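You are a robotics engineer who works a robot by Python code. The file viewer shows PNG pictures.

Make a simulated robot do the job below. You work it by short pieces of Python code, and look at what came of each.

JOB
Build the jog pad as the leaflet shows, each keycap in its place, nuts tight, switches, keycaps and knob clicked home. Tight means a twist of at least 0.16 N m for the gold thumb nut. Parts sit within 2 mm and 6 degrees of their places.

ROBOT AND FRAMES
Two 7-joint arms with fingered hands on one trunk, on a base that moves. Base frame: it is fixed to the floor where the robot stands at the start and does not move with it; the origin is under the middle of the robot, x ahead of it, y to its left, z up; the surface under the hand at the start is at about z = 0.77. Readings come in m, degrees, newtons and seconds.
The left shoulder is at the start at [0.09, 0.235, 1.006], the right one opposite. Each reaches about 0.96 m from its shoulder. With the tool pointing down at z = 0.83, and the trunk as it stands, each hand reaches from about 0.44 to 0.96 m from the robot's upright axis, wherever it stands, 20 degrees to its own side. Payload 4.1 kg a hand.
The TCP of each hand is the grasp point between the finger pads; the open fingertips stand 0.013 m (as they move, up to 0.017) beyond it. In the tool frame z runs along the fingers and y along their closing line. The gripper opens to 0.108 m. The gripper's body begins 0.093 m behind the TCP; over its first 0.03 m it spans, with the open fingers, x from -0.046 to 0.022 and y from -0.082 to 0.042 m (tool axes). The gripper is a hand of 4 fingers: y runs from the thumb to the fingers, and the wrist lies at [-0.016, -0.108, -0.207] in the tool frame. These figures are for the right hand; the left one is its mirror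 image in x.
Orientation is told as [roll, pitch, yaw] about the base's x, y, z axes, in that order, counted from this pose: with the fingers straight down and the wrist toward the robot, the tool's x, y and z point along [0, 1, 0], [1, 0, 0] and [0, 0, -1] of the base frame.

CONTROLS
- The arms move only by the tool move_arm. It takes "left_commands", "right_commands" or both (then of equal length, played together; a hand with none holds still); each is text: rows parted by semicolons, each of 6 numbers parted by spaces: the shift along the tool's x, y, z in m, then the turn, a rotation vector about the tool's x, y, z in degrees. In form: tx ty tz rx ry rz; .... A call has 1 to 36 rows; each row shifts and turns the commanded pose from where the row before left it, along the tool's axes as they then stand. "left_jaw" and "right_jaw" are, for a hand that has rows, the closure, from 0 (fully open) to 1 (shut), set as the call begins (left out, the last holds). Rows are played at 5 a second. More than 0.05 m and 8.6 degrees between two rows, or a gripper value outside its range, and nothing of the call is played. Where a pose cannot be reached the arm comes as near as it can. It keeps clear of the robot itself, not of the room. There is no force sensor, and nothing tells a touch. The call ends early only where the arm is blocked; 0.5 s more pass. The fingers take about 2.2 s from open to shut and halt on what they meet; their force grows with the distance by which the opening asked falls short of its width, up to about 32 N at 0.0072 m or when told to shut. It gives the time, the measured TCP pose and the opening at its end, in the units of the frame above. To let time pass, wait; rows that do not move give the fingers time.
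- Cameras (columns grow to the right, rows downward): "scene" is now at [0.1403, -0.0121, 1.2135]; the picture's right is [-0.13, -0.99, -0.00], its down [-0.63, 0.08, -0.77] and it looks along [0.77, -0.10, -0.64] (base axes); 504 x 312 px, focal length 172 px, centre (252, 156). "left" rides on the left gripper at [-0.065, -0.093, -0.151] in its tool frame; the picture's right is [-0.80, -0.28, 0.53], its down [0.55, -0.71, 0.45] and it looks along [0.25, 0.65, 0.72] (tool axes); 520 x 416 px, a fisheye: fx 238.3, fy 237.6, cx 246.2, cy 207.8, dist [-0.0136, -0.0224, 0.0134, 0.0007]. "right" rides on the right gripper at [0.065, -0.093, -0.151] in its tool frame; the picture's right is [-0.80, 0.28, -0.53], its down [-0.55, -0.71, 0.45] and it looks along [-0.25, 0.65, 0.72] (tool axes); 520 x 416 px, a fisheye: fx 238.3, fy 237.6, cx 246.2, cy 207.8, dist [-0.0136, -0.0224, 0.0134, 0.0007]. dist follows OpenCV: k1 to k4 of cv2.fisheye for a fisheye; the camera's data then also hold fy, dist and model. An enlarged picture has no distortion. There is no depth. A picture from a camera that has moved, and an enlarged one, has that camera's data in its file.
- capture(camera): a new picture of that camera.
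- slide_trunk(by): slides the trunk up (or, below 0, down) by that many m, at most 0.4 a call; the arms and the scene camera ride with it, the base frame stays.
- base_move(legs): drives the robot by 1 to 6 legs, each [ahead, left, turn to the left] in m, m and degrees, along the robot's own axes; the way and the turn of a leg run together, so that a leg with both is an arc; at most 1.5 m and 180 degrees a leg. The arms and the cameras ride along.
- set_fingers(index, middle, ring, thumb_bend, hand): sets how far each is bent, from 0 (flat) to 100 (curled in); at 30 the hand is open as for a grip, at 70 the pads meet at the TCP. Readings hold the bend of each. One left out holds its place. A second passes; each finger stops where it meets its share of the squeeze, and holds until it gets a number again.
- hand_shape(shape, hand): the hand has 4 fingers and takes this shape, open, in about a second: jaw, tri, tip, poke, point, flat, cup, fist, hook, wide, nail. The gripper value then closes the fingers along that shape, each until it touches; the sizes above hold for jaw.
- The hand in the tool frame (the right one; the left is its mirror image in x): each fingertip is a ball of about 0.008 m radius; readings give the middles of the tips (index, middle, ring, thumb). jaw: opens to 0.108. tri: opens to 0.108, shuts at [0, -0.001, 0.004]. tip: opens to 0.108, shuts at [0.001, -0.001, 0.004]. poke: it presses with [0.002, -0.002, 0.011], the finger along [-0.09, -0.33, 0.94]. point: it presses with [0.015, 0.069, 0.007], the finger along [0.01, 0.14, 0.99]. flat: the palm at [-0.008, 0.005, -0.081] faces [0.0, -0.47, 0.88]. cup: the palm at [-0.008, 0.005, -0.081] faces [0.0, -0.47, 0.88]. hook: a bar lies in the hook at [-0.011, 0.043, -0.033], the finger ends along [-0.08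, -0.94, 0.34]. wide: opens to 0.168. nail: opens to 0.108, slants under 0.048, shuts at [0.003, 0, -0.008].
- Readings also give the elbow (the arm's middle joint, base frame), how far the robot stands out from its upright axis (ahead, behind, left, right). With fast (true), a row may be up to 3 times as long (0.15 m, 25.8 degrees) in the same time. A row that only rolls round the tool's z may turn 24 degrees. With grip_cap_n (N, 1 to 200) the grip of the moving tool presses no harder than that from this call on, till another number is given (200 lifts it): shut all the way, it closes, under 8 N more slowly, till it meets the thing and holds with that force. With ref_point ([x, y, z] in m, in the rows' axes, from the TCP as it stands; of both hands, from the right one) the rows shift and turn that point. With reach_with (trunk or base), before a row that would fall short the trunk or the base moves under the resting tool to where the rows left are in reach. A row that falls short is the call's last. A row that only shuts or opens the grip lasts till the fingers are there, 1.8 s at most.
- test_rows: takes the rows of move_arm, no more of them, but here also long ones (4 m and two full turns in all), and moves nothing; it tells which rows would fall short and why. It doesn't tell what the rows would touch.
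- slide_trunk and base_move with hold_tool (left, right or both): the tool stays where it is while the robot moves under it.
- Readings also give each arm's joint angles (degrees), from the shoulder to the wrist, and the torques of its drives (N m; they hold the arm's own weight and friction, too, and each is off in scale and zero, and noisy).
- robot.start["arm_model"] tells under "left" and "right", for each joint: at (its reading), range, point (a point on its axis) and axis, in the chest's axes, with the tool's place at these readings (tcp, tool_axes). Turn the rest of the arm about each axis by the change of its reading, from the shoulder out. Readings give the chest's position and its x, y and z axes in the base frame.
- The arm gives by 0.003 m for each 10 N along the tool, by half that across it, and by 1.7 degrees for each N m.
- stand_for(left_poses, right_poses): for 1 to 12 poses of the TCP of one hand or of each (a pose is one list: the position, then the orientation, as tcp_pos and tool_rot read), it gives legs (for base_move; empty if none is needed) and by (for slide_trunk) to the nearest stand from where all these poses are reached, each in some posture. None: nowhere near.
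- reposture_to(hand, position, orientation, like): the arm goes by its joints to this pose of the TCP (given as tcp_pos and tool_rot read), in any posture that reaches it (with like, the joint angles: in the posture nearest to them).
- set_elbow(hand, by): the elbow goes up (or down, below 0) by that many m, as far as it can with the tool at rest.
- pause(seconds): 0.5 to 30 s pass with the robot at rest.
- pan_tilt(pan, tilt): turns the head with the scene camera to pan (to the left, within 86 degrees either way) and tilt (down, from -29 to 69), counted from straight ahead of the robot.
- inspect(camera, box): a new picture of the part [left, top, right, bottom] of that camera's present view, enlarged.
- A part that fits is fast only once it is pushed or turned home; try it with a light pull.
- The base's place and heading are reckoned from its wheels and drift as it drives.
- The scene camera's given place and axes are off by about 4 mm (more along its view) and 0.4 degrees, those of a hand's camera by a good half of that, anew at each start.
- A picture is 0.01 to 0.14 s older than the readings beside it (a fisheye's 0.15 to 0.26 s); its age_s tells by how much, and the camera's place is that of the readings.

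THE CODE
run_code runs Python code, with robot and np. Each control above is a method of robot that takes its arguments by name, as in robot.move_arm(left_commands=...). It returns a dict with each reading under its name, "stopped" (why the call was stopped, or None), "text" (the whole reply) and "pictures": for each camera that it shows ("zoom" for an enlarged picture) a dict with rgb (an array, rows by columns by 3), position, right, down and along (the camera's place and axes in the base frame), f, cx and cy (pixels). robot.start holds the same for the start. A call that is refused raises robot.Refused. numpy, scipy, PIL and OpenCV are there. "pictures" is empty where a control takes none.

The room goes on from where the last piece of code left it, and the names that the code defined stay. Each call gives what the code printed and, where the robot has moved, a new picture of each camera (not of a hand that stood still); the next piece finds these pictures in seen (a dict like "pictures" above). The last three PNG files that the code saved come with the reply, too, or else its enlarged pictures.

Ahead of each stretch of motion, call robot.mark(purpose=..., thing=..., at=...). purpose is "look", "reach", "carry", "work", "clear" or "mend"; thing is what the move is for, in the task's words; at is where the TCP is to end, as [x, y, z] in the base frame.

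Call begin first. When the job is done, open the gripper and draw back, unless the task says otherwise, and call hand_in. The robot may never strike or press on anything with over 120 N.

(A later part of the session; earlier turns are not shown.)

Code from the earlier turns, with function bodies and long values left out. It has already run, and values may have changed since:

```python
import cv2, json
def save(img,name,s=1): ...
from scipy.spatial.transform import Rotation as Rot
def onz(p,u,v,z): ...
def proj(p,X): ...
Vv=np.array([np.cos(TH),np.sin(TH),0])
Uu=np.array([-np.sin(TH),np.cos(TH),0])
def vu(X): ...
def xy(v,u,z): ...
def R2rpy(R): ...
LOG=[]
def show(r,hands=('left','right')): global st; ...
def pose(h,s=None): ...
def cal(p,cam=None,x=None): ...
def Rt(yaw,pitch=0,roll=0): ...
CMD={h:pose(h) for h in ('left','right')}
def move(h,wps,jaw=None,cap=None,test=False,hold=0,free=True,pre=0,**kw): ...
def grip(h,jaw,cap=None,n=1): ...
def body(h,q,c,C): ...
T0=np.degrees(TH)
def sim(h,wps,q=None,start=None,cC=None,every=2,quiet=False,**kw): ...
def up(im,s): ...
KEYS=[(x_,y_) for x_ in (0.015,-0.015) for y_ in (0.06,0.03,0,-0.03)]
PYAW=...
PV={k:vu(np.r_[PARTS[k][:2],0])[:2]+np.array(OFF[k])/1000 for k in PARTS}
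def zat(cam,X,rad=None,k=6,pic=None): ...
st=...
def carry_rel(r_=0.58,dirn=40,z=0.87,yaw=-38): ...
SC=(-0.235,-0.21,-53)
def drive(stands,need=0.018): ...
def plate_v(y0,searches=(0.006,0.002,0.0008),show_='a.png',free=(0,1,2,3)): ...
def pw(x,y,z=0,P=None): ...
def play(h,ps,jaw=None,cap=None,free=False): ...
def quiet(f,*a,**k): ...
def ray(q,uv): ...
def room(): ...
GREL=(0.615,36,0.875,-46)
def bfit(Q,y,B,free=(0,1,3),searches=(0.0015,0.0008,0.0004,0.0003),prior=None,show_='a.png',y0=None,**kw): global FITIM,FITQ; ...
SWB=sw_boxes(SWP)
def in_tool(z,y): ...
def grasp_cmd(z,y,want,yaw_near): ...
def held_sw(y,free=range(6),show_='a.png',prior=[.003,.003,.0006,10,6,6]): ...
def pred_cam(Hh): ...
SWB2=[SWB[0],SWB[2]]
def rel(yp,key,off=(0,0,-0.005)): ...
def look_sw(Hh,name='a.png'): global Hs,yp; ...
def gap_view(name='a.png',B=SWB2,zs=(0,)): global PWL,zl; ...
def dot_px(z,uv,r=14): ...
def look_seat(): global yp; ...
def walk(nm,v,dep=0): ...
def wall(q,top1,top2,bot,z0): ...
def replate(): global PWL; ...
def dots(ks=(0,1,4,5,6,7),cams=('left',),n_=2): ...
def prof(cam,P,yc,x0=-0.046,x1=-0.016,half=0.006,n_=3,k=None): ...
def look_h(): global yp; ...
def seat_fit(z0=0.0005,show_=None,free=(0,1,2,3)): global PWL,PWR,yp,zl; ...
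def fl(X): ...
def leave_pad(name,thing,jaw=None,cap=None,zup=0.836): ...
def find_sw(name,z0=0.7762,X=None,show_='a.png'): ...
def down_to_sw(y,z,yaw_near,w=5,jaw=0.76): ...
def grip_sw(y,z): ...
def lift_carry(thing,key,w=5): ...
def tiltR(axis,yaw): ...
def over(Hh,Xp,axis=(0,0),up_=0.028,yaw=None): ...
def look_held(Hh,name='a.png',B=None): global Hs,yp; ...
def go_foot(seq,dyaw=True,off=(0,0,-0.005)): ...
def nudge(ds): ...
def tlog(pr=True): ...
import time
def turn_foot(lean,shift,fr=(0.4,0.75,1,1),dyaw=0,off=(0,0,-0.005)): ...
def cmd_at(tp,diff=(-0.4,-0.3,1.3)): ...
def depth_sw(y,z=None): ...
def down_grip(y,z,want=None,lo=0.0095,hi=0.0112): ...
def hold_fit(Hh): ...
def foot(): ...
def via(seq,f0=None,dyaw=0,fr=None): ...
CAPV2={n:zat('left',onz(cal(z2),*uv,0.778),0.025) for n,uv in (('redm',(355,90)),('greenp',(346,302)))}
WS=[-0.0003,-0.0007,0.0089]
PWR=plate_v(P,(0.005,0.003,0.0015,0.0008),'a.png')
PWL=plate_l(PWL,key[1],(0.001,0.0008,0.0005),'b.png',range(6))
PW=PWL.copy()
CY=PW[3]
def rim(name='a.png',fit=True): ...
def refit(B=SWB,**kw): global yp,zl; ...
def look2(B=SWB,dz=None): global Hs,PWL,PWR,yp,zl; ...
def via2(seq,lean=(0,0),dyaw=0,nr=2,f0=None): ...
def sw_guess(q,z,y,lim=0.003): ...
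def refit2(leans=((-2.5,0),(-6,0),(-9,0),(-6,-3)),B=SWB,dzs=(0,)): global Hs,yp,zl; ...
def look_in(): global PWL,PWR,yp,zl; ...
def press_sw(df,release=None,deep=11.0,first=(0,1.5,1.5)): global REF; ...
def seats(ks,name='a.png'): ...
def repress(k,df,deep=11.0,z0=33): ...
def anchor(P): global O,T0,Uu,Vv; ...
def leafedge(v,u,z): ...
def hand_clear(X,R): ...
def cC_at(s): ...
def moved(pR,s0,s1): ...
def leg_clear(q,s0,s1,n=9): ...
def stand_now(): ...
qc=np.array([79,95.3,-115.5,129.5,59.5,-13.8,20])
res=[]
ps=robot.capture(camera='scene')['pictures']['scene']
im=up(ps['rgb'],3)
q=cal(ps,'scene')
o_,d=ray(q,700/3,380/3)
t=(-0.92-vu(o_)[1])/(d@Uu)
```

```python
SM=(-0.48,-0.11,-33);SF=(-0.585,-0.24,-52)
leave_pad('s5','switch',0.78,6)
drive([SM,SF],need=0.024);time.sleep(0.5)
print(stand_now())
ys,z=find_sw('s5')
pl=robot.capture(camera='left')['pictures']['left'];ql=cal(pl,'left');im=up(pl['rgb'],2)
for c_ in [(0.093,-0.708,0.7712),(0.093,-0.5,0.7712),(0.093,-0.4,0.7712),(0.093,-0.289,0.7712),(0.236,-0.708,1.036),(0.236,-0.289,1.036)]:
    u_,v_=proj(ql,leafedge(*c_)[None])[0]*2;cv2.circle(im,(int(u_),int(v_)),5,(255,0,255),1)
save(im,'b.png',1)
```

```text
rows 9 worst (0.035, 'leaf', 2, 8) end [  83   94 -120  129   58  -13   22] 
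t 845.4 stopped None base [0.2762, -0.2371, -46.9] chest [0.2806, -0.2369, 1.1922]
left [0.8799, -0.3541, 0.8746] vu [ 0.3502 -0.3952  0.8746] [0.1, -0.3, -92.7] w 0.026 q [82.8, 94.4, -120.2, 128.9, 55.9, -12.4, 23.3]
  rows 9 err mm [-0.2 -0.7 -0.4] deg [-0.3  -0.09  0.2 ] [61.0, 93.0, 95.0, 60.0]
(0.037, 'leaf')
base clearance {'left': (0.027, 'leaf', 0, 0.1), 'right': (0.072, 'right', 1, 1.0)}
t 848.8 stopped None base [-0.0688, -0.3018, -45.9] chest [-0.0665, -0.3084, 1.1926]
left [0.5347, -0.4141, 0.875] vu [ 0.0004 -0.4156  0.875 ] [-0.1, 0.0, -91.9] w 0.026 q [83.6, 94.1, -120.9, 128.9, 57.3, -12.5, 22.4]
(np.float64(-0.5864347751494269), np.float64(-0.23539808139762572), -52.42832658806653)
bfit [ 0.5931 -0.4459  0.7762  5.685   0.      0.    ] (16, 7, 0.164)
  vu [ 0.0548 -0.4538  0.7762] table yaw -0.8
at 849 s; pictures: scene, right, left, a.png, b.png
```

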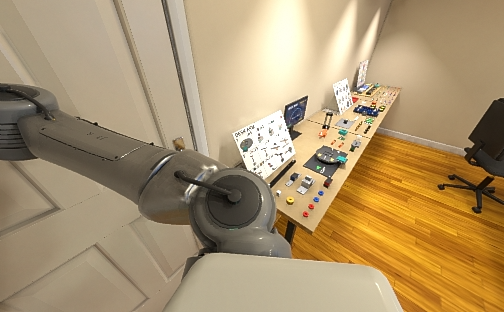

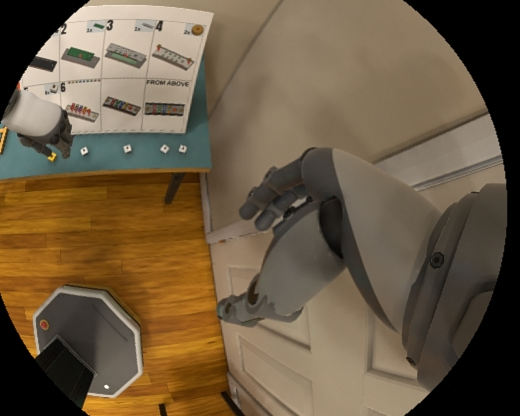

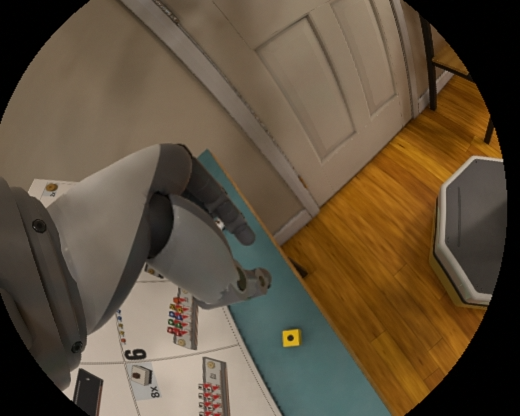

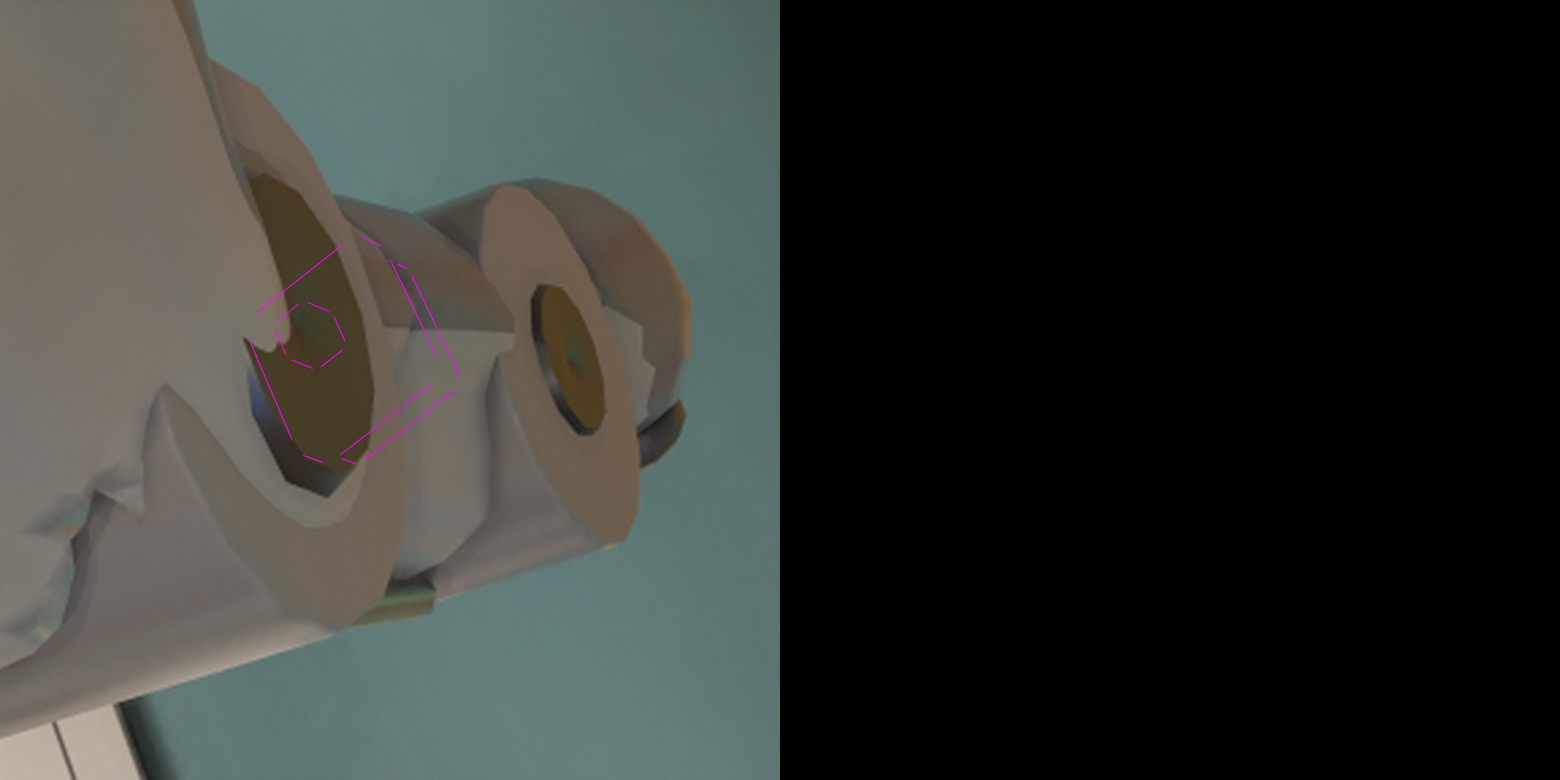

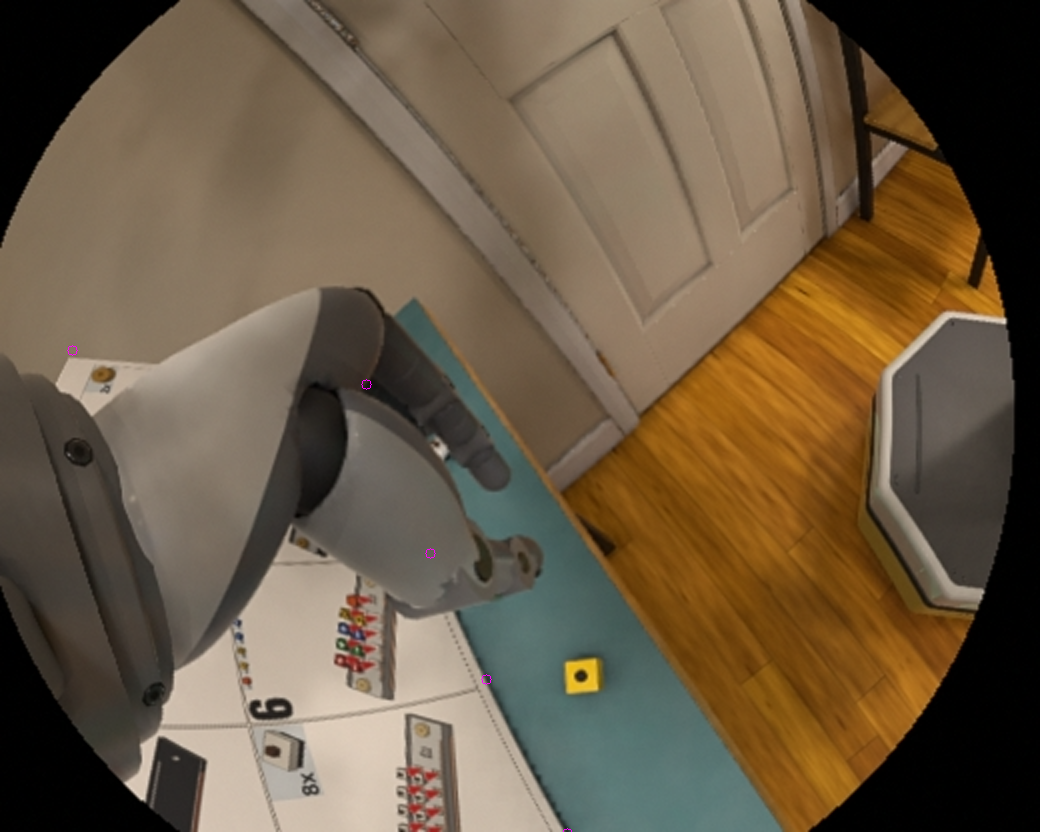

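```python
CAPV2['ydot']=zat('left',onz(ql,291.5,338,0.778),0.025)
def find_r(n):
    z=zat('right',xy(*PV[n],0.78),k=12);q=cal(z);y=np.r_[xy(*PV[n],0.7762),T0+PYAW[n],0,0];y=sw_guess(q,z,y,lim=0.015);o=q['position'];y[:3]=o+(y[:3]-o)*(0.7762-o[2])/(y[2]-o[2])
    y=bfit([q],y,SWB2,show_='a.png',hide={});print('  vu',np.round(vu(y[:3]),4),'table yaw %.1f'%(y[3]-T0));return y
ys=find_r('s5')
def way_down(y,yaw_t,up_=0.0095,off=-0.012):
    R=Rt(y[3]-90*round((y[3]-T0-yaw_t)/90));X=y[:3]-R@np.array(WS)
    return [(X+[0,0,0.05]+Vv*off*1.5+Uu*0.01,R),(X+[0,0,0.025]+Vv*off*0.3,R),(X+[0,0,up_],R)]
WS=[-0.0003,-0.0007,0.0093]
wp=way_down(ys,-61);sim('left',wp,v=0.025,w=4,blend=0.02)
```

```text
bfit [ 0.585  -0.4411  0.7762 35.572   0.      0.    ] (64, 52, 0.07)
  vu [ 0.0473 -0.4481  0.7762] table yaw 29.0
0 [ 0.002 -0.416  0.873] [  82   94 -119  129   54  -13   27] ((0.201, 'leaf'), (0.15, 'leaf'), (0.117, 'leaf')) 
2 [ 0.007 -0.421  0.866] [  72   94 -110  128   40  -16   43] ((0.193, 'leaf'), (0.154, 'leaf'), (0.105, 'leaf')) 
4 [ 0.013 -0.425  0.859] [  64   93 -102  127   30  -21   57] ((0.184, 'table'), (0.16, 'leaf'), (0.092, 'leaf')) 
6 [ 0.018 -0.43   0.851] [ 59  92 -98 127  24 -26  68] ((0.174, 'table'), (0.166, 'leaf'), (0.08, 'leaf')) 
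8 [ 0.024 -0.434  0.843] [ 56  90 -95 126  20 -31  77] ((0.165, 'table'), (0.17, 'leaf'), (0.068, 'leaf')) 
10 [ 0.03  -0.438  0.835] [ 54  88 -93 126  18 -38  84] ((0.157, 'table'), (0.174, 'leaf'), (0.057, 'leaf')) 
12 [ 0.046 -0.448  0.802] [ 51  84 -93 119  16 -35  85] ((0.121, 'table'), (0.144, 'leaf'), (0.026, 'leaf')) 
13 [ 0.048 -0.449  0.795] [ 51  83 -93 118  15 -34  85] ((0.114, 'table'), (0.139, 'leaf'), (0.022, 'leaf')) 
rows 14 worst (0.022, 'leaf', 2, 13) end [ 51  83 -93 118  15 -34  85]
at 849 s; pictures: a.png
```

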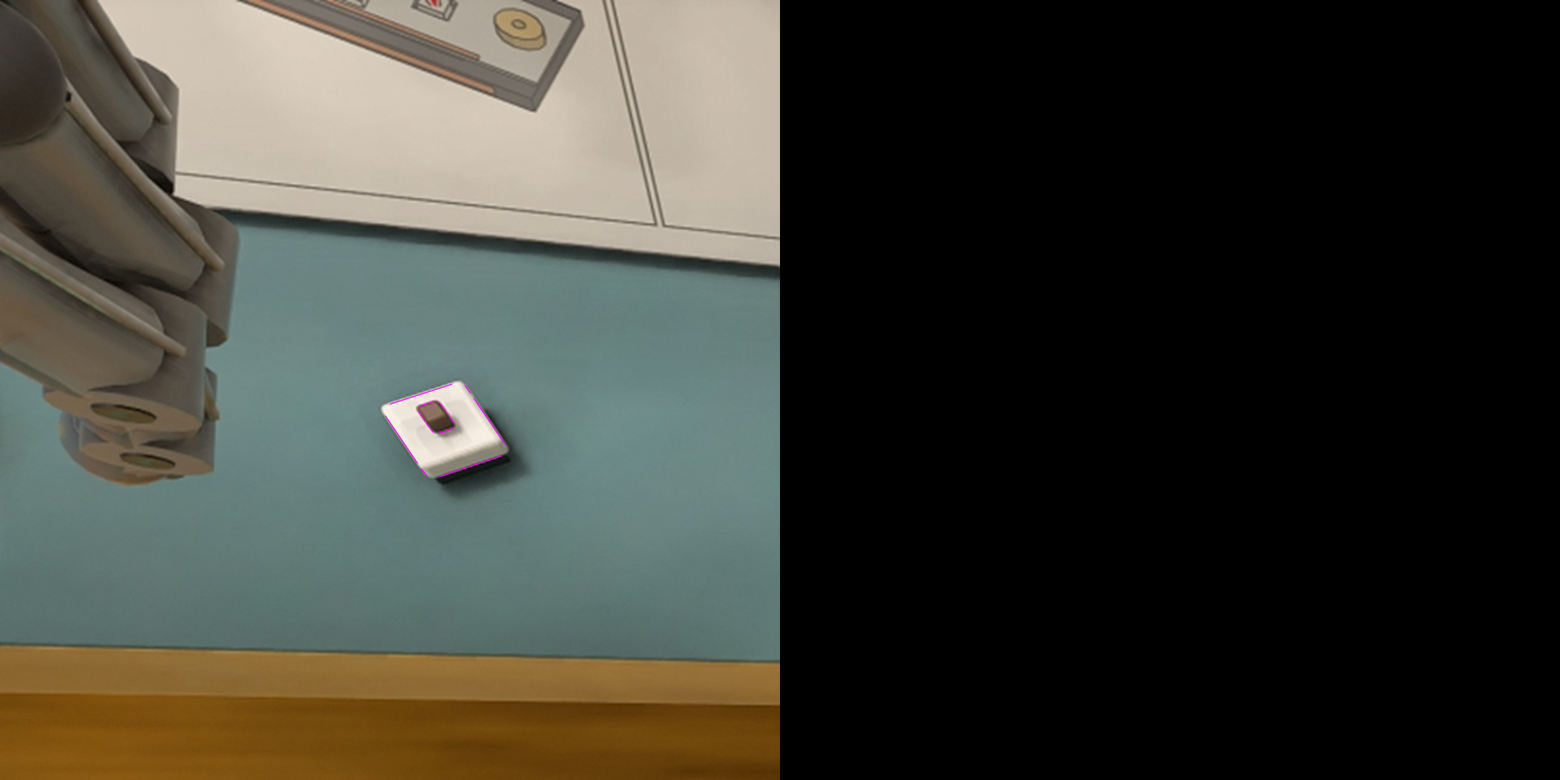

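```python
def down_front(y,yaw_t,w=5,v=0.03):
    wp=way_down(y,yaw_t,0.012);robot.mark(purpose='reach',thing='switch',at=fl(wp[-1][0]-[0,0,0.012]));sim('left',wp,v=v,w=w,blend=0.02,quiet=True)
    move('left',wp,v=v,w=w,blend=0.02,free=False,hold=1);print(room())
    z=zat('left',y[:3]+[0,0,0.004],0.03);q=cal(z);y=sw_guess(q,z,y,lim=0.01);o=q['position'];y[:3]=o+(y[:3]-o)*(0.7762-o[2])/(y[2]-o[2])
    y=bfit([q],y,SWB,show_='a.png');print('  in tool',np.round(in_tool(z,y)[0]*1000,1),in_tool(z,y)[2],st['left_width']);return y,z
ys,z=down_front(ys,-61)
depth_sw(ys,z)
save(up(zat('right',pose('left')[0]+[0,0,0.03],k=4)['rgb'],2),'b.png')
```

```text
rows 11 worst (0.023, 'leaf', 2, 10) end [ 51  83 -93 119  15 -34  85] 
t 851.6 stopped None base [-0.0687, -0.3016, -45.9] chest [-0.0658, -0.3066, 1.1947]
left [0.5861, -0.4409, 0.7963] vu [ 0.0484 -0.4481  0.7963] [0.2, 0.2, -54.3] w 0.026 q [49.4, 82.9, -91.3, 118.2, 15.1, -34.6, 84.6]
  rows 12 err mm [ 0.5  0.6 -1.2] deg [ 0.28 -0.05  0.13] [61.0, 93.0, 95.0, 60.0]
(0.021, 'leaf')
bfit [ 0.584  -0.4407  0.7762 35.7675  0.      0.    ] (78, 69, 0.043)
  in tool [-1.  -0.8 19.7] 0.1247357974829697 0.026
  by size [-0.6 -0.3 20.8] by table [-1.  -0.8 19.7] cmd z-table 21.3 (82, 79, 0.024)
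at 852 s; pictures: scene, left, a.png, b.png
```

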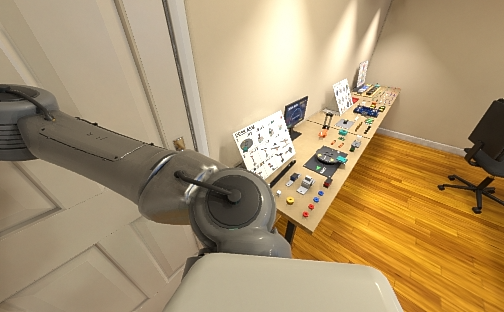

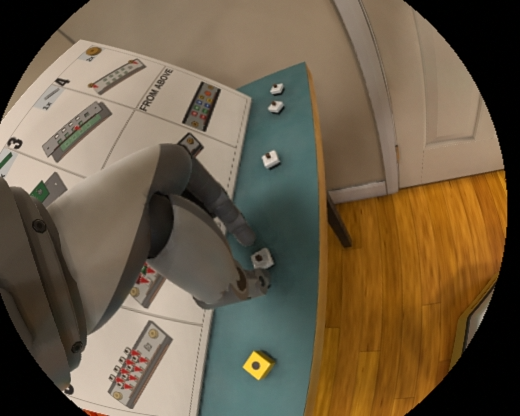

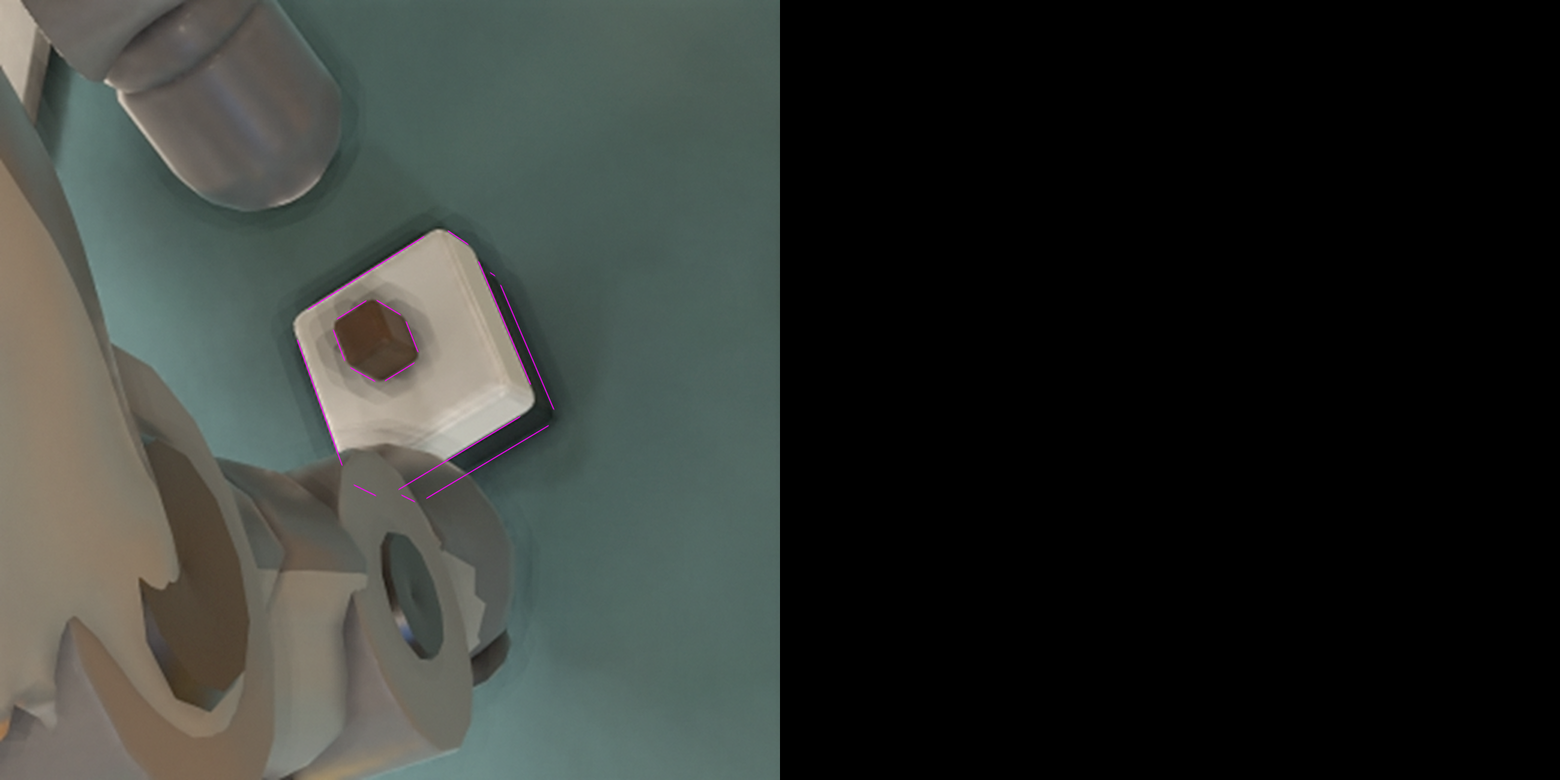

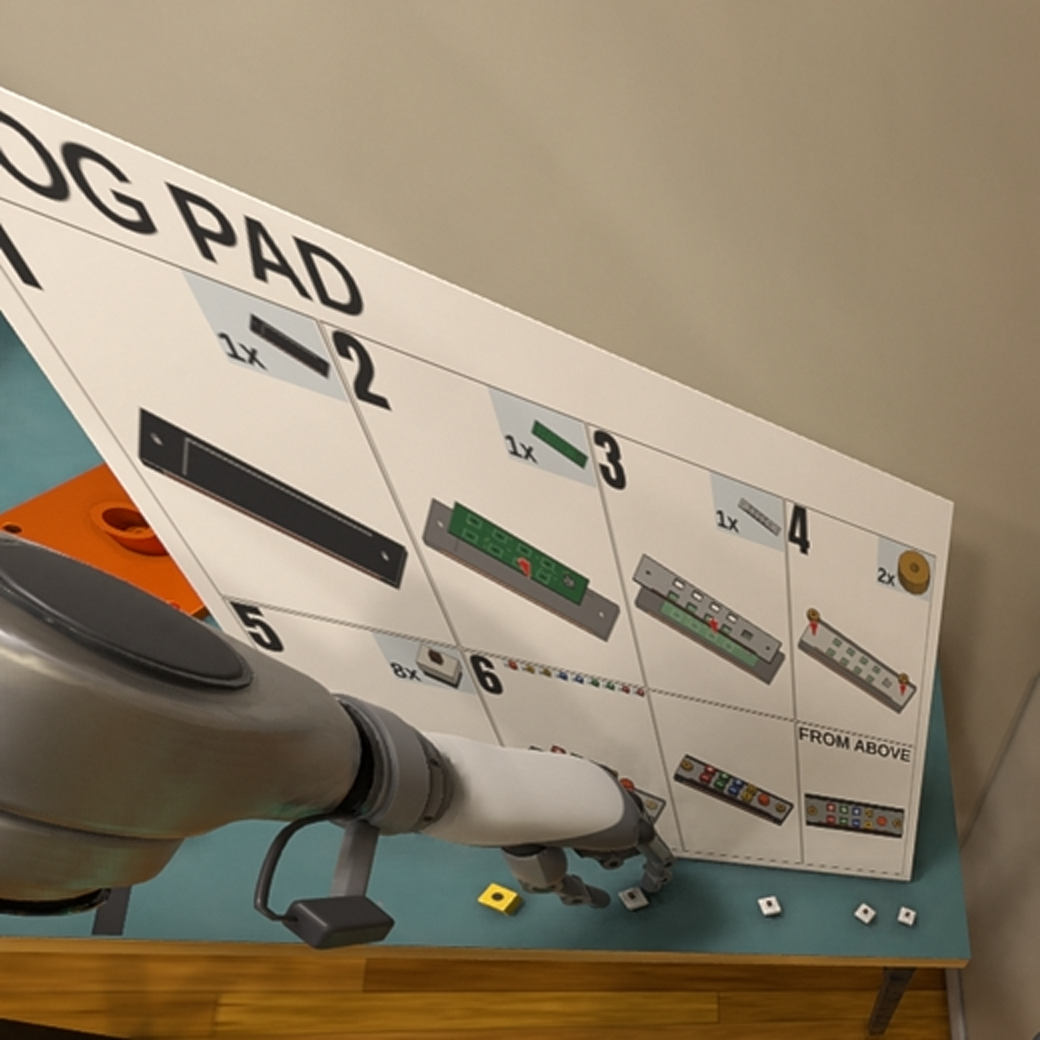

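```python
def down_grip(y,z,first=0.0092,goal=0.0089):
    y,z=depth_sw(y,z);tg=grasp_cmd(z,y,[WS[0],WS[1],first],R2rpy(CMD['left'][1])[2]);p0,R0=CMD['left']
    if np.degrees(Rot.from_matrix(tg[1]@R0.T).magnitude())<0.8: tg=(tg[0],R0)
    play('left',[(p0+(tg[0]-p0)*s_,tg[1]) for s_ in (0.45,0.8,1,1)])
    y,z=depth_sw(y);h=in_tool(z,y)[0][2]
    if h>goal+0.00055:
        p0,R0=CMD['left'];play('left',[(p0+[0,0,goal-h],R0)]);y,z=depth_sw(y);h=in_tool(z,y)[0][2]
    if not 0.0079<h<0.0096: print('HEIGHT OFF',h);return y,None,z
    grip('left',1.0,5);return held_sw(y)
ys,Hs,z=down_grip(ys,z)
```

```text
by size [-0.6 -0.3 20.8] by table [-1.  -0.8 19.7] cmd z-table 21.3 (82, 79, 0.024)
t 852.6 stopped None base [-0.0687, -0.3016, -45.9] chest [-0.0657, -0.3066, 1.1948]
left [0.5855, -0.4398, 0.7853] vu [ 0.0479 -0.4469  0.7853] [0.2, 0.2, -54.3] w 0.026 q [47.9, 81.9, -90.8, 117.0, 13.8, -34.3, 85.2]
  rows 4 err mm [ 0.1  2.  -1.1] deg [ 0.28 -0.05  0.13] [61.0, 93.0, 95.0, 60.0]
  by size [-0.7 -0.4  9.9] by table [-0.6 -0.3 10.2] cmd z-table 10.2 (87, 81, 0.024)
t 853.1 stopped None base [-0.0687, -0.3016, -45.9] chest [-0.0656, -0.3066, 1.1948]
left [0.5847, -0.4408, 0.7844] vu [ 0.047  -0.4478  0.7844] [0.2, 0.2, -54.3] w 0.026 q [47.7, 81.8, -90.7, 116.8, 13.6, -34.2, 85.3]
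  rows 1 err mm [-0.7  1.  -0.8] deg [ 0.28 -0.05  0.13] [61.0, 93.0, 95.0, 60.0]
  by size [-1.2 -0.2  8.2] by table [-1.   0.   8.7] cmd z-table 9.0 (89, 79, 0.023)
t 854.6 stopped None base [-0.0687, -0.3016, -45.9] chest [-0.0657, -0.3066, 1.1947]
left [0.5846, -0.4408, 0.7846] vu [ 0.0469 -0.4478  0.7846] [0.2, 0.2, -54.3] w 0.0135 q [47.8, 81.8, -90.7, 116.8, 13.6, -34.2, 85.3]
   [67.0, 97.0, 98.0, 63.0] [[-0.0011, 0.0113, 0.0046], [0.009, -0.0043, -0.0574], [0.0272, -0.0086, -0.0656], [0.0005, -0.0159, 0.0031]]
bfit [ 0.5841 -0.439   0.7763 33.5492 -0.3106 -1.1494] (64, 55, 0.028)
  in tool [-1.3 -2.6  8.7] yaw -2.1 axis in tool [-0.  -1.4]
at 855 s; pictures: scene, left, a.png
```

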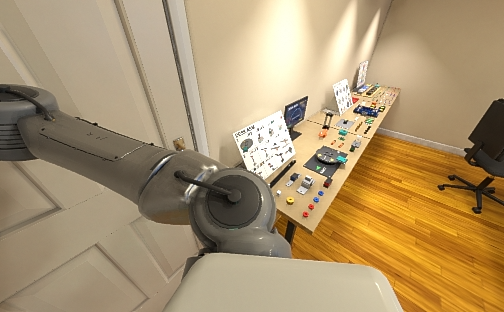

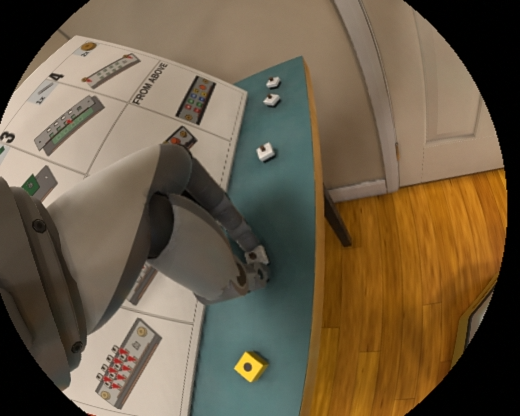

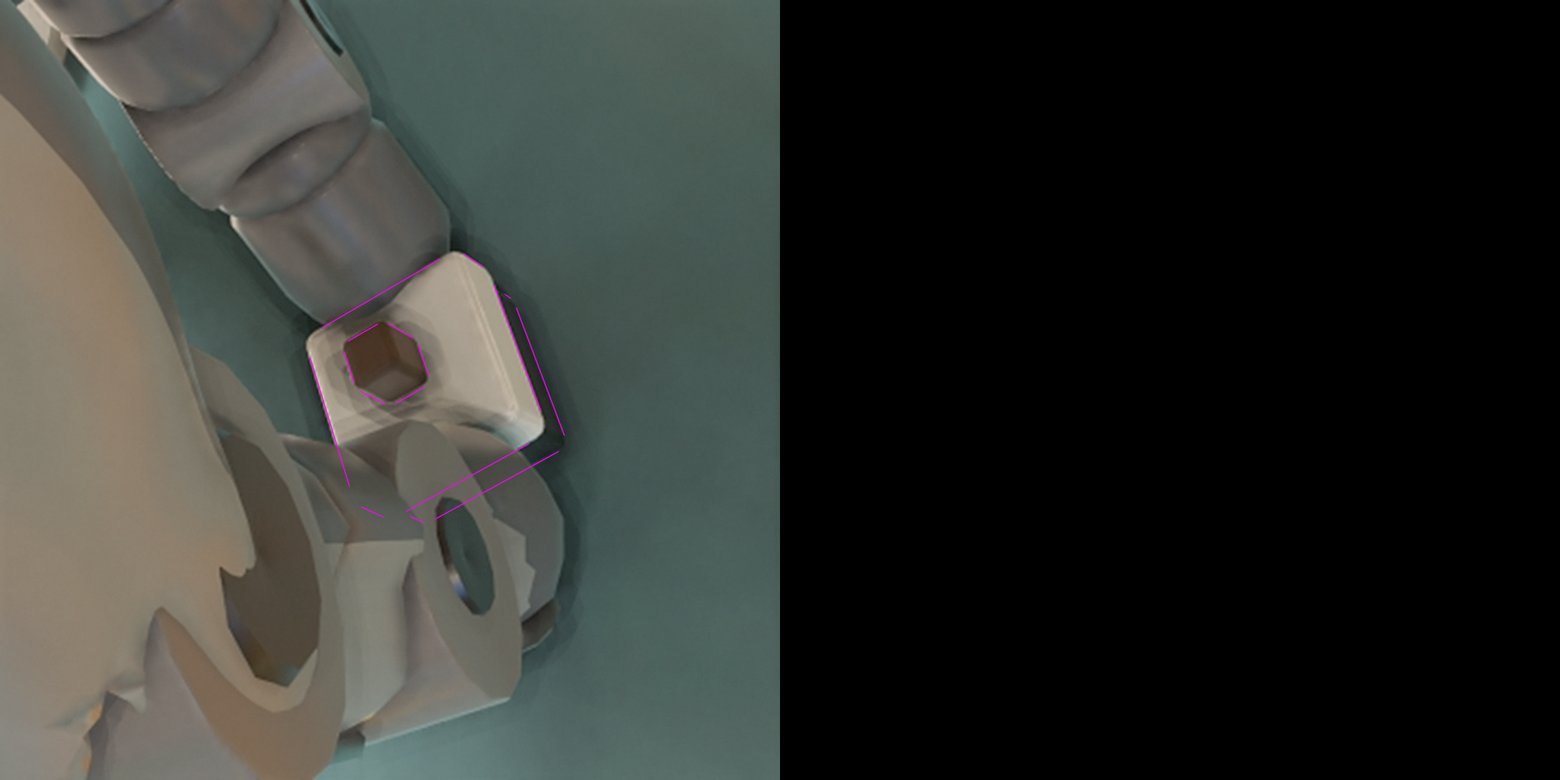

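```python
def lift_front(thing,key,w=5):
    robot.mark(purpose='carry',thing=thing,at=fl(pw(*key,0.012)))
    p,R=CMD['left'];wp=[(p+[0,0,0.022]-Vv*0.003,R),carry_rel(*GREL)];sim('left',wp,v=0.035,w=w,quiet=True);move('left',wp,v=0.035,w=w,free=False);print(room())
def to_pad(via_=()):
    global PWR,PW,PWL,CY
    drive(list(via_)+[SC],need=0.02);time.sleep(0.7);P=PW.copy();P[4:]=0
    P=quiet(plate_v,P,(0.012,0.006,0.003,0.0015),None)[0];time.sleep(0.3);PWR=plate_v(P,(0.004,0.0015,0.0008),None);PW=PWR.copy();PW[2]=0.788;PWL=PW.copy();CY=PW[3];anchor(PW)
key=KEYS[1];lift_front('switch',key)
ys,Hs,z=held_sw(pred_cam(Hs),prior=[.003,.003,.001,10,6,6])
assert 0.007<Hs[0][2]<0.0106
to_pad([SM])
```

```text
rows 11 worst (0.025, 'leaf', 2, 0) end [  86   94 -124  129   57  -12   22] 
t 857.2 stopped None base [-0.0687, -0.3016, -45.9] chest [-0.0659, -0.3064, 1.1947]
left [0.5381, -0.406, 0.8747] vu [ 0.0047 -0.4079  0.8747] [0.1, 0.0, -91.6] w 0.0128 q [84.6, 94.8, -122.8, 128.8, 56.9, -11.6, 22.0]
  rows 11 err mm [ 1.   1.3 -0.3] deg [-0.  -0.1  0.3] [67.0, 100.0, 100.0, 64.0]
(0.113, 'leaf')
bfit [ 0.5367 -0.403   0.8665 -3.6761 -0.4209 -1.8923] (65, 56, 0.023)
  in tool [-1.5 -3.   8.4] yaw -2.0 axis in tool [-0.3 -2.1]
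base clearance {'left': (0.031, 'leaf', 1, 0.9), 'right': (0.072, 'right', 0, 0.0)}
t 861.0 stopped None base [0.277, -0.2413, -46.3] chest [0.2831, -0.2415, 1.1935]
left [0.8861, -0.3429, 0.8747] vu [ 0.3576 -0.3848  0.8747] [0.1, 0.0, -91.9] w 0.0108 q [84.5, 94.8, -122.6, 128.9, 56.7, -11.9, 22.3]
efit [ 0.9529 -0.5574  0.7897  9.218   0.      0.    ] n 326 inl 298 med 0.079
anchor [ 0.4854 -0.002   0.    ] 6.67
at 861 s; pictures: scene, right, left, a.png
```

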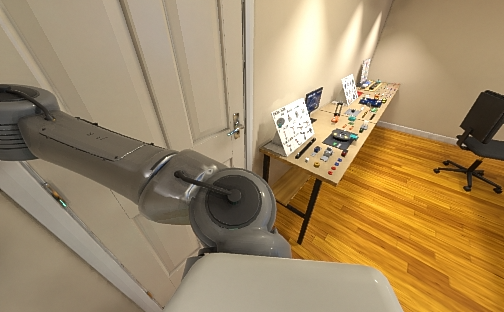

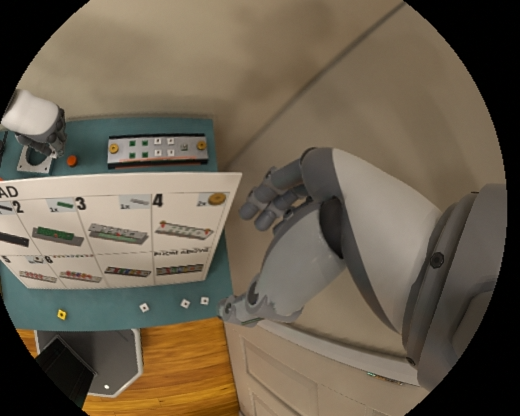

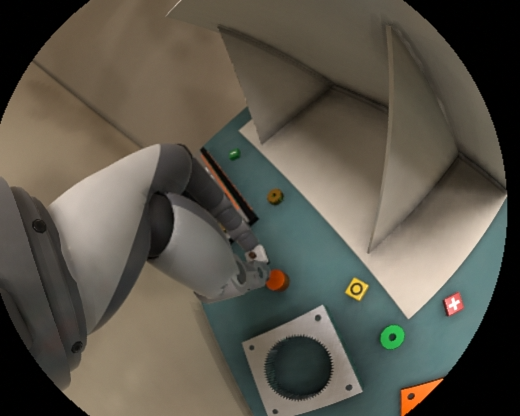

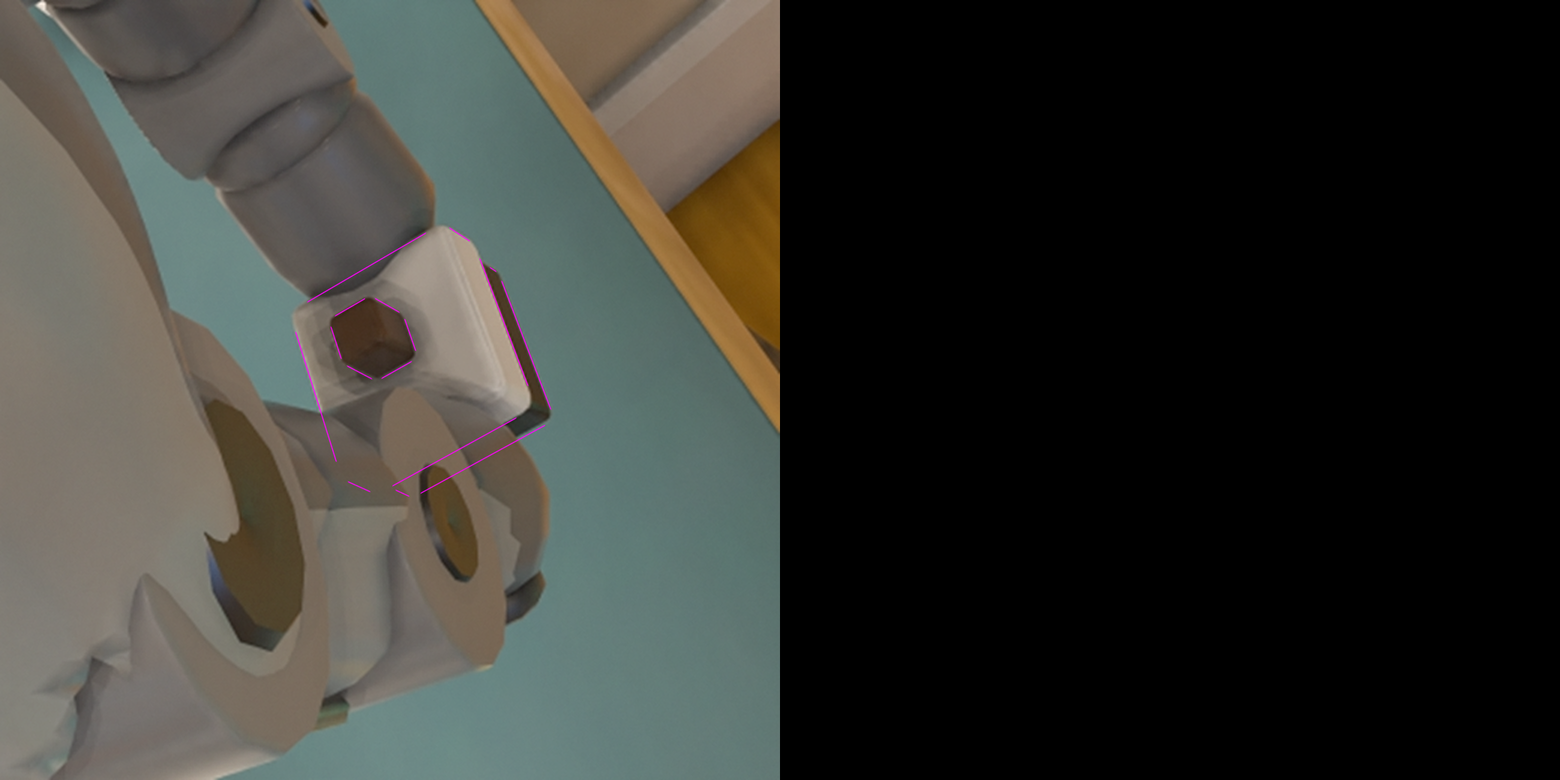

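```python
def re_pad():
    global PWR,PW,PWL,CY
    P=PW.copy();PWR=plate_v(P,(0.005,0.002,0.0008),None);o=robot.capture(camera='right')['pictures']['right']['position'];o=np.array(o)
    PW=PWR.copy();PW[:3]=o+(PW[:3]-o)*(0.788-o[2])/(PW[2]-o[2])*0.5+(PW[:3]-o)*0.5;PW[2]=0.788;print('moved',np.round((PW-P)[:4]*[1000,1000,1000,1],1));PWL=PW.copy();CY=PW[3];anchor(PW)
re_pad()
over(Hs,[key[0]+0.0005,key[1]+0.0005,0.0095],(-2.5,3.0));REF=[LOG[-1]]
look2()
```

```text
efit [ 0.9527 -0.5574  0.7899  9.1387  0.      0.    ] n 323 inl 319 med 0.091
moved [ 0.3 -0.1  0.  -0.1]
anchor [ 0.4865 -0.0014  0.    ] 6.59
rows 8 worst (0.042, 'back', 1, 6) end [  70   66 -103   99   44  -19   50] 
t 863.9 stopped None base [0.2769, -0.2413, -46.3] chest [0.284, -0.2429, 1.195]
left [0.9671, -0.527, 0.8051] vu [ 0.4171 -0.5773  0.8051] [1.9, -0.9, -78.9] w 0.0108 q [69.2, 66.3, -101.9, 99.1, 44.8, -19.1, 48.3]
  rows 9 err mm [ 1.7  0.5 -0.9] deg [ 0.09  0.23 -0.09] [65.0, 100.0, 100.0, 65.0]
(0.038, 'back')
  foot [ 1.23 -1.47  4.33] yaw 1.4 axis [-2.1 -0.2] | mono [ 1.19 -1.42  4.42] (59, 44, 0.027) right dx,dy [-0.12 -0.12] dz -0.22 in tool [-1.  -2.2  9. ]  n 234 inl 231 med 0.031
  F [0. 0. 0.] tips [[16.2, 13.6, 13.5], [16.1, 41.8, 14.9]]
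  tool in plate [16.94 26.45 18.41] cmd [16.83 27.65 18.  ] diff [ 0.11 -1.2   0.41] PWL [ 1.12 -0.07 -1.63] [ 9.14 -0.7  -0.14]
at 864 s; pictures: scene, left, a.png
```

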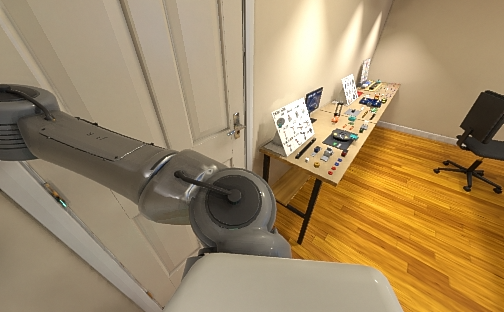

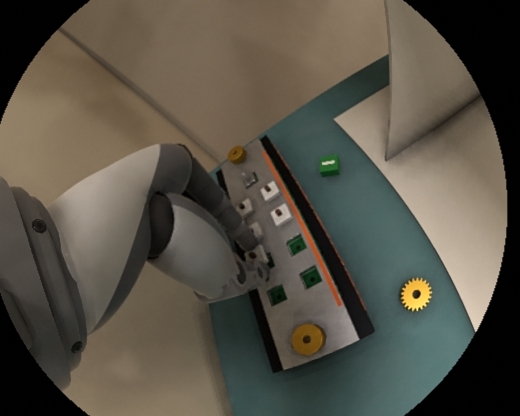

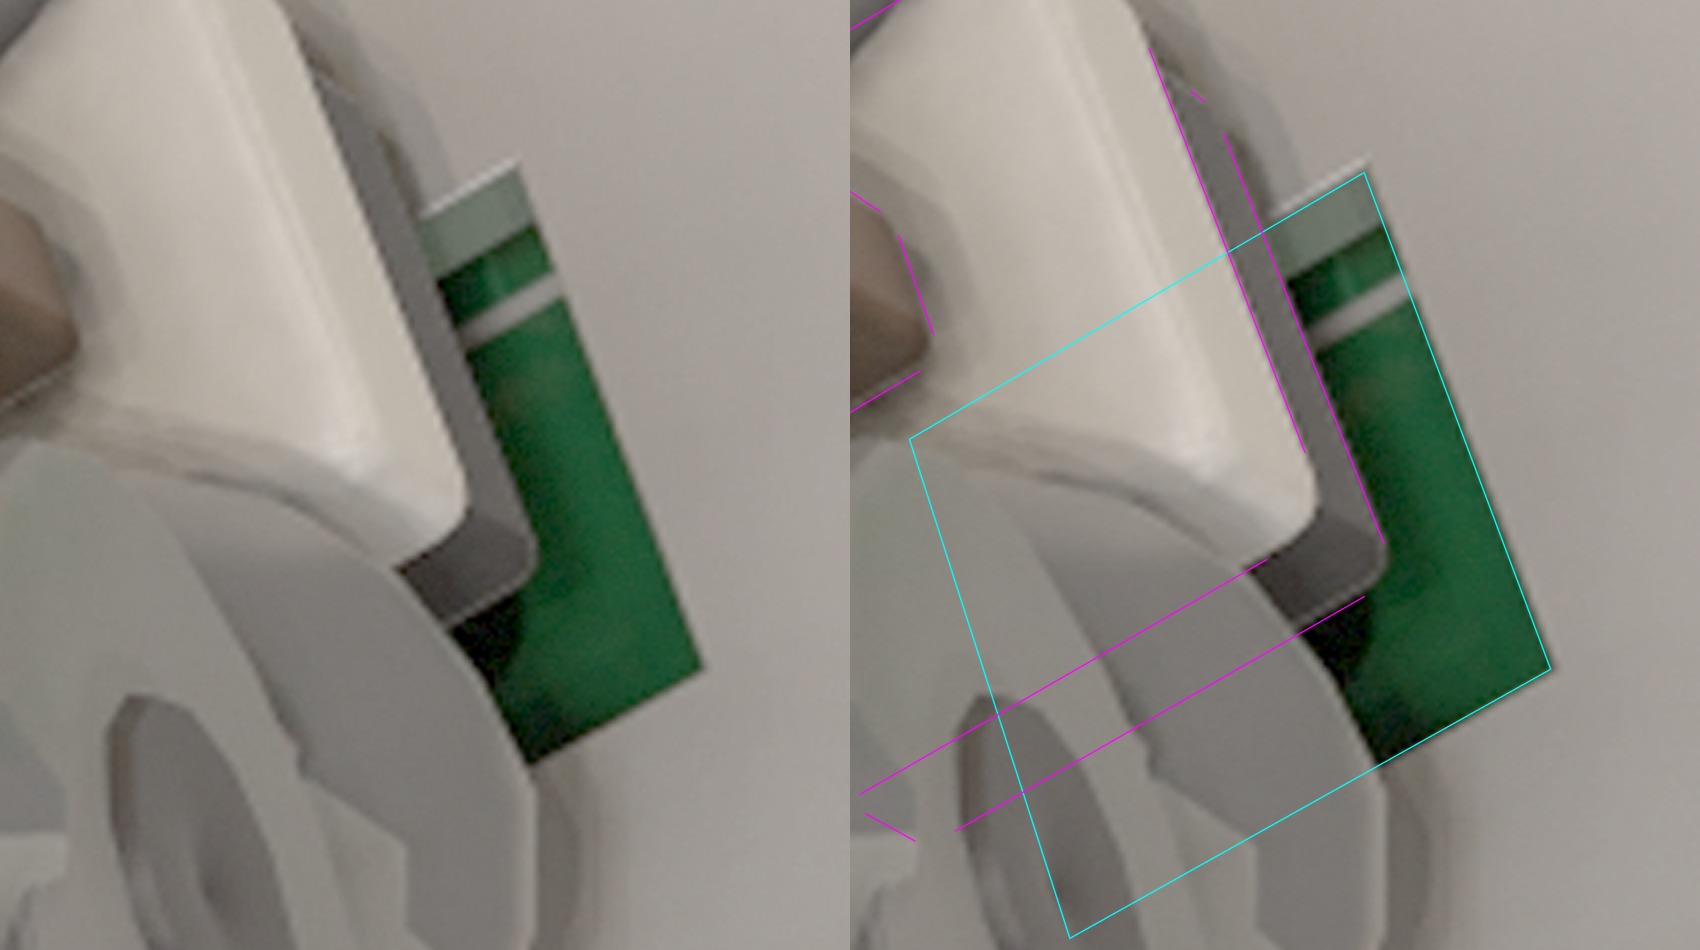

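```python
via2([(0.9,-0.3,3.3),(0.6,0.5,2.0),(0.6,0.6,1.2)],dyaw=-1.3)
look2()
```

```text
t 864.6 stopped None base [0.2769, -0.2413, -46.3] chest [0.2839, -0.2428, 1.195]
left [0.9658, -0.525, 0.8029] vu [ 0.4161 -0.5751  0.8029] [2.1, -0.8, -79.8] w 0.0108 q [69.4, 66.4, -102.5, 99.2, 45.1, -18.6, 47.4]
  rows 3 err mm [1.4 0.5 0. ] deg [0.23 0.05 0.31] [65.0, 100.0, 100.0, 65.0]
  foot [1.9  1.08 2.92] yaw 0.9 axis [-2.3 -0.4] | mono [1.81 1.19 3.12] (55, 44, 0.017) right dx,dy [-0.11 -0.27] dz -0.49 in tool [-1.  -2.1  9.1]  n 228 inl 224 med 0.025
  F [0.1 0.5 0.4] tips [[16.6, 16.1, 12.1], [16.8, 44.4, 13.7]]
  tool in plate [17.47 29.01 17.1 ] cmd [16.15 29.7  14.87] diff [ 1.33 -0.69  2.23] PWL [-0.54  1.3  -2.54] [ 8.86 -0.49 -0.28]
at 865 s; pictures: scene, a.png
```

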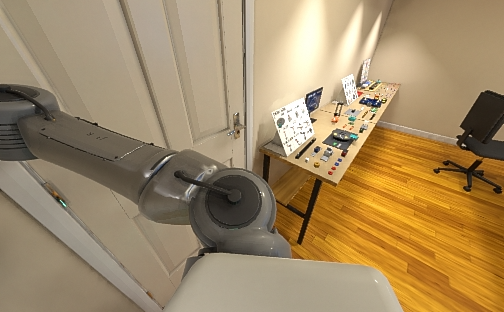

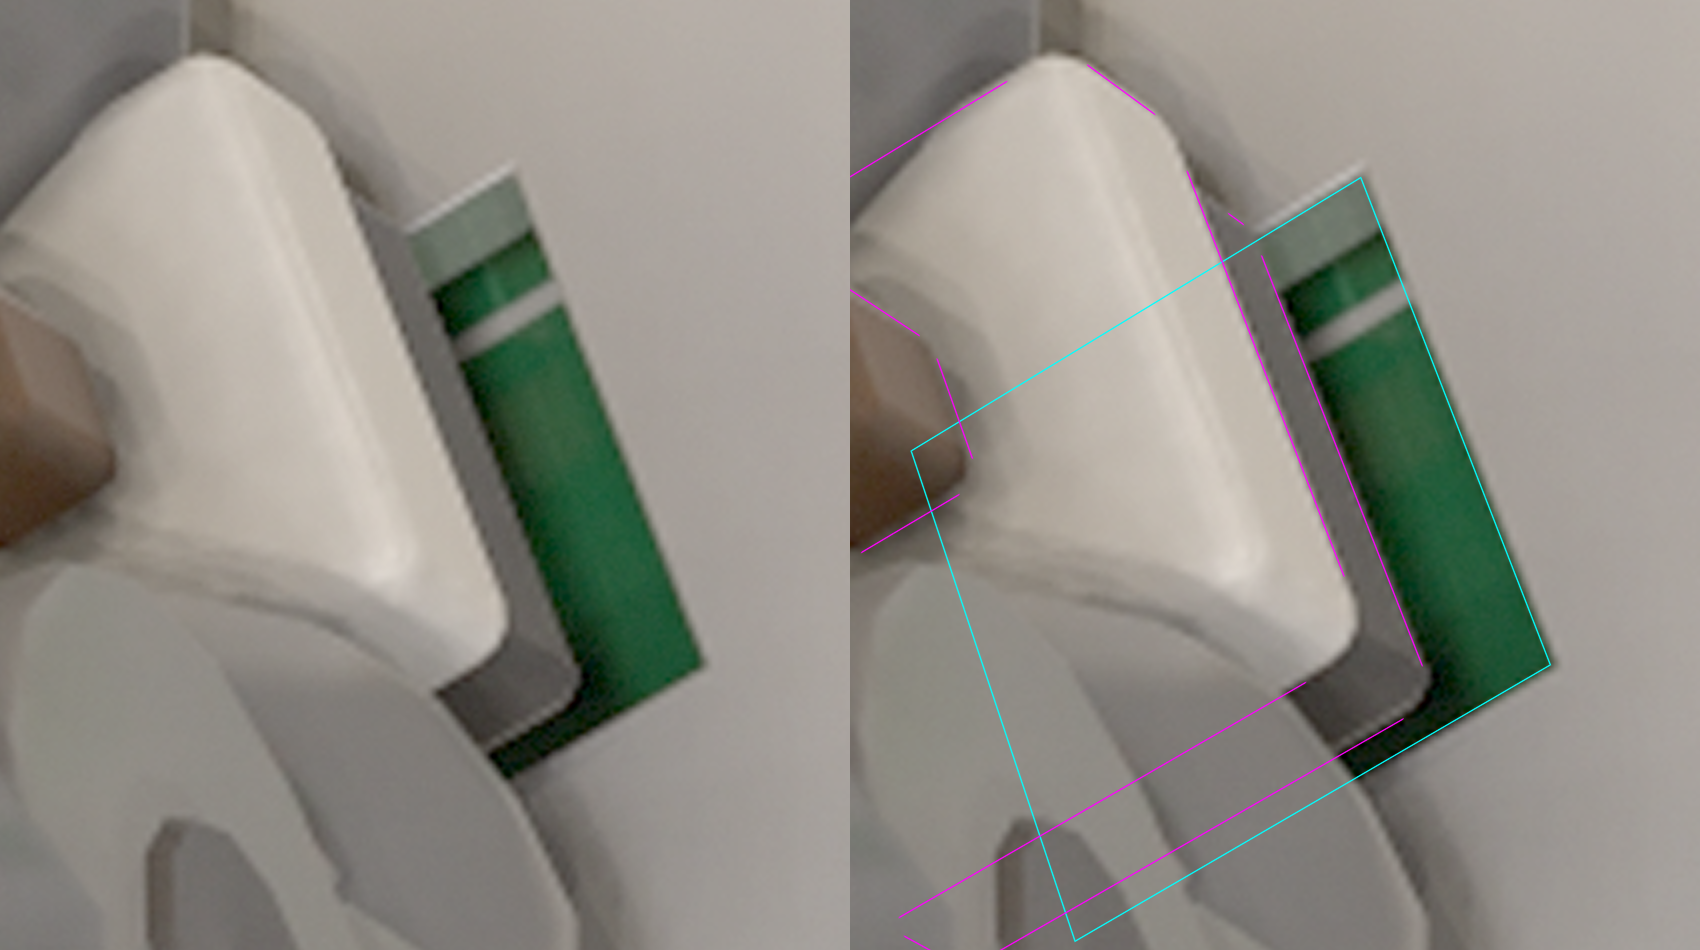

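```python
via2([(1.3,0.85,1.9),(0.7,0.6,0.9)],dyaw=-0.7)
look2()
```

```text
t 865.3 stopped None base [0.2769, -0.2413, -46.3] chest [0.284, -0.2429, 1.195]
left [0.9636, -0.5263, 0.7999] vu [ 0.4137 -0.5762  0.7999] [1.8, -0.9, -80.8] w 0.0108 q [69.9, 66.0, -103.4, 98.8, 46.1, -17.5, 46.2]
  rows 2 err mm [ 0.4 -0.1 -0.9] deg [0.08 0.32 0.  ] [65.0, 100.0, 100.0, 65.0]
  foot [0.74 1.26 0.49] yaw 0.2 axis [-1.9 -0.4] | mono [0.63 1.41 0.74] (55, 43, 0.018) right dx,dy [-0.16 -0.35] dz -0.61 in tool [-0.9 -2.1  9.3]  n 227 inl 225 med 0.025
  F [0.9 2.8 2.4] tips [[15.3, 16.4, 9.9], [15.8, 44.6, 11.4]]
  tool in plate [16.32 29.23 14.87] cmd [14.92 29.22 12.85] diff [1.4  0.01 2.02] PWL [-0.9  -0.11 -1.6 ] [ 8.72 -0.61 -0.15]
at 865 s; pictures: scene, a.png
```

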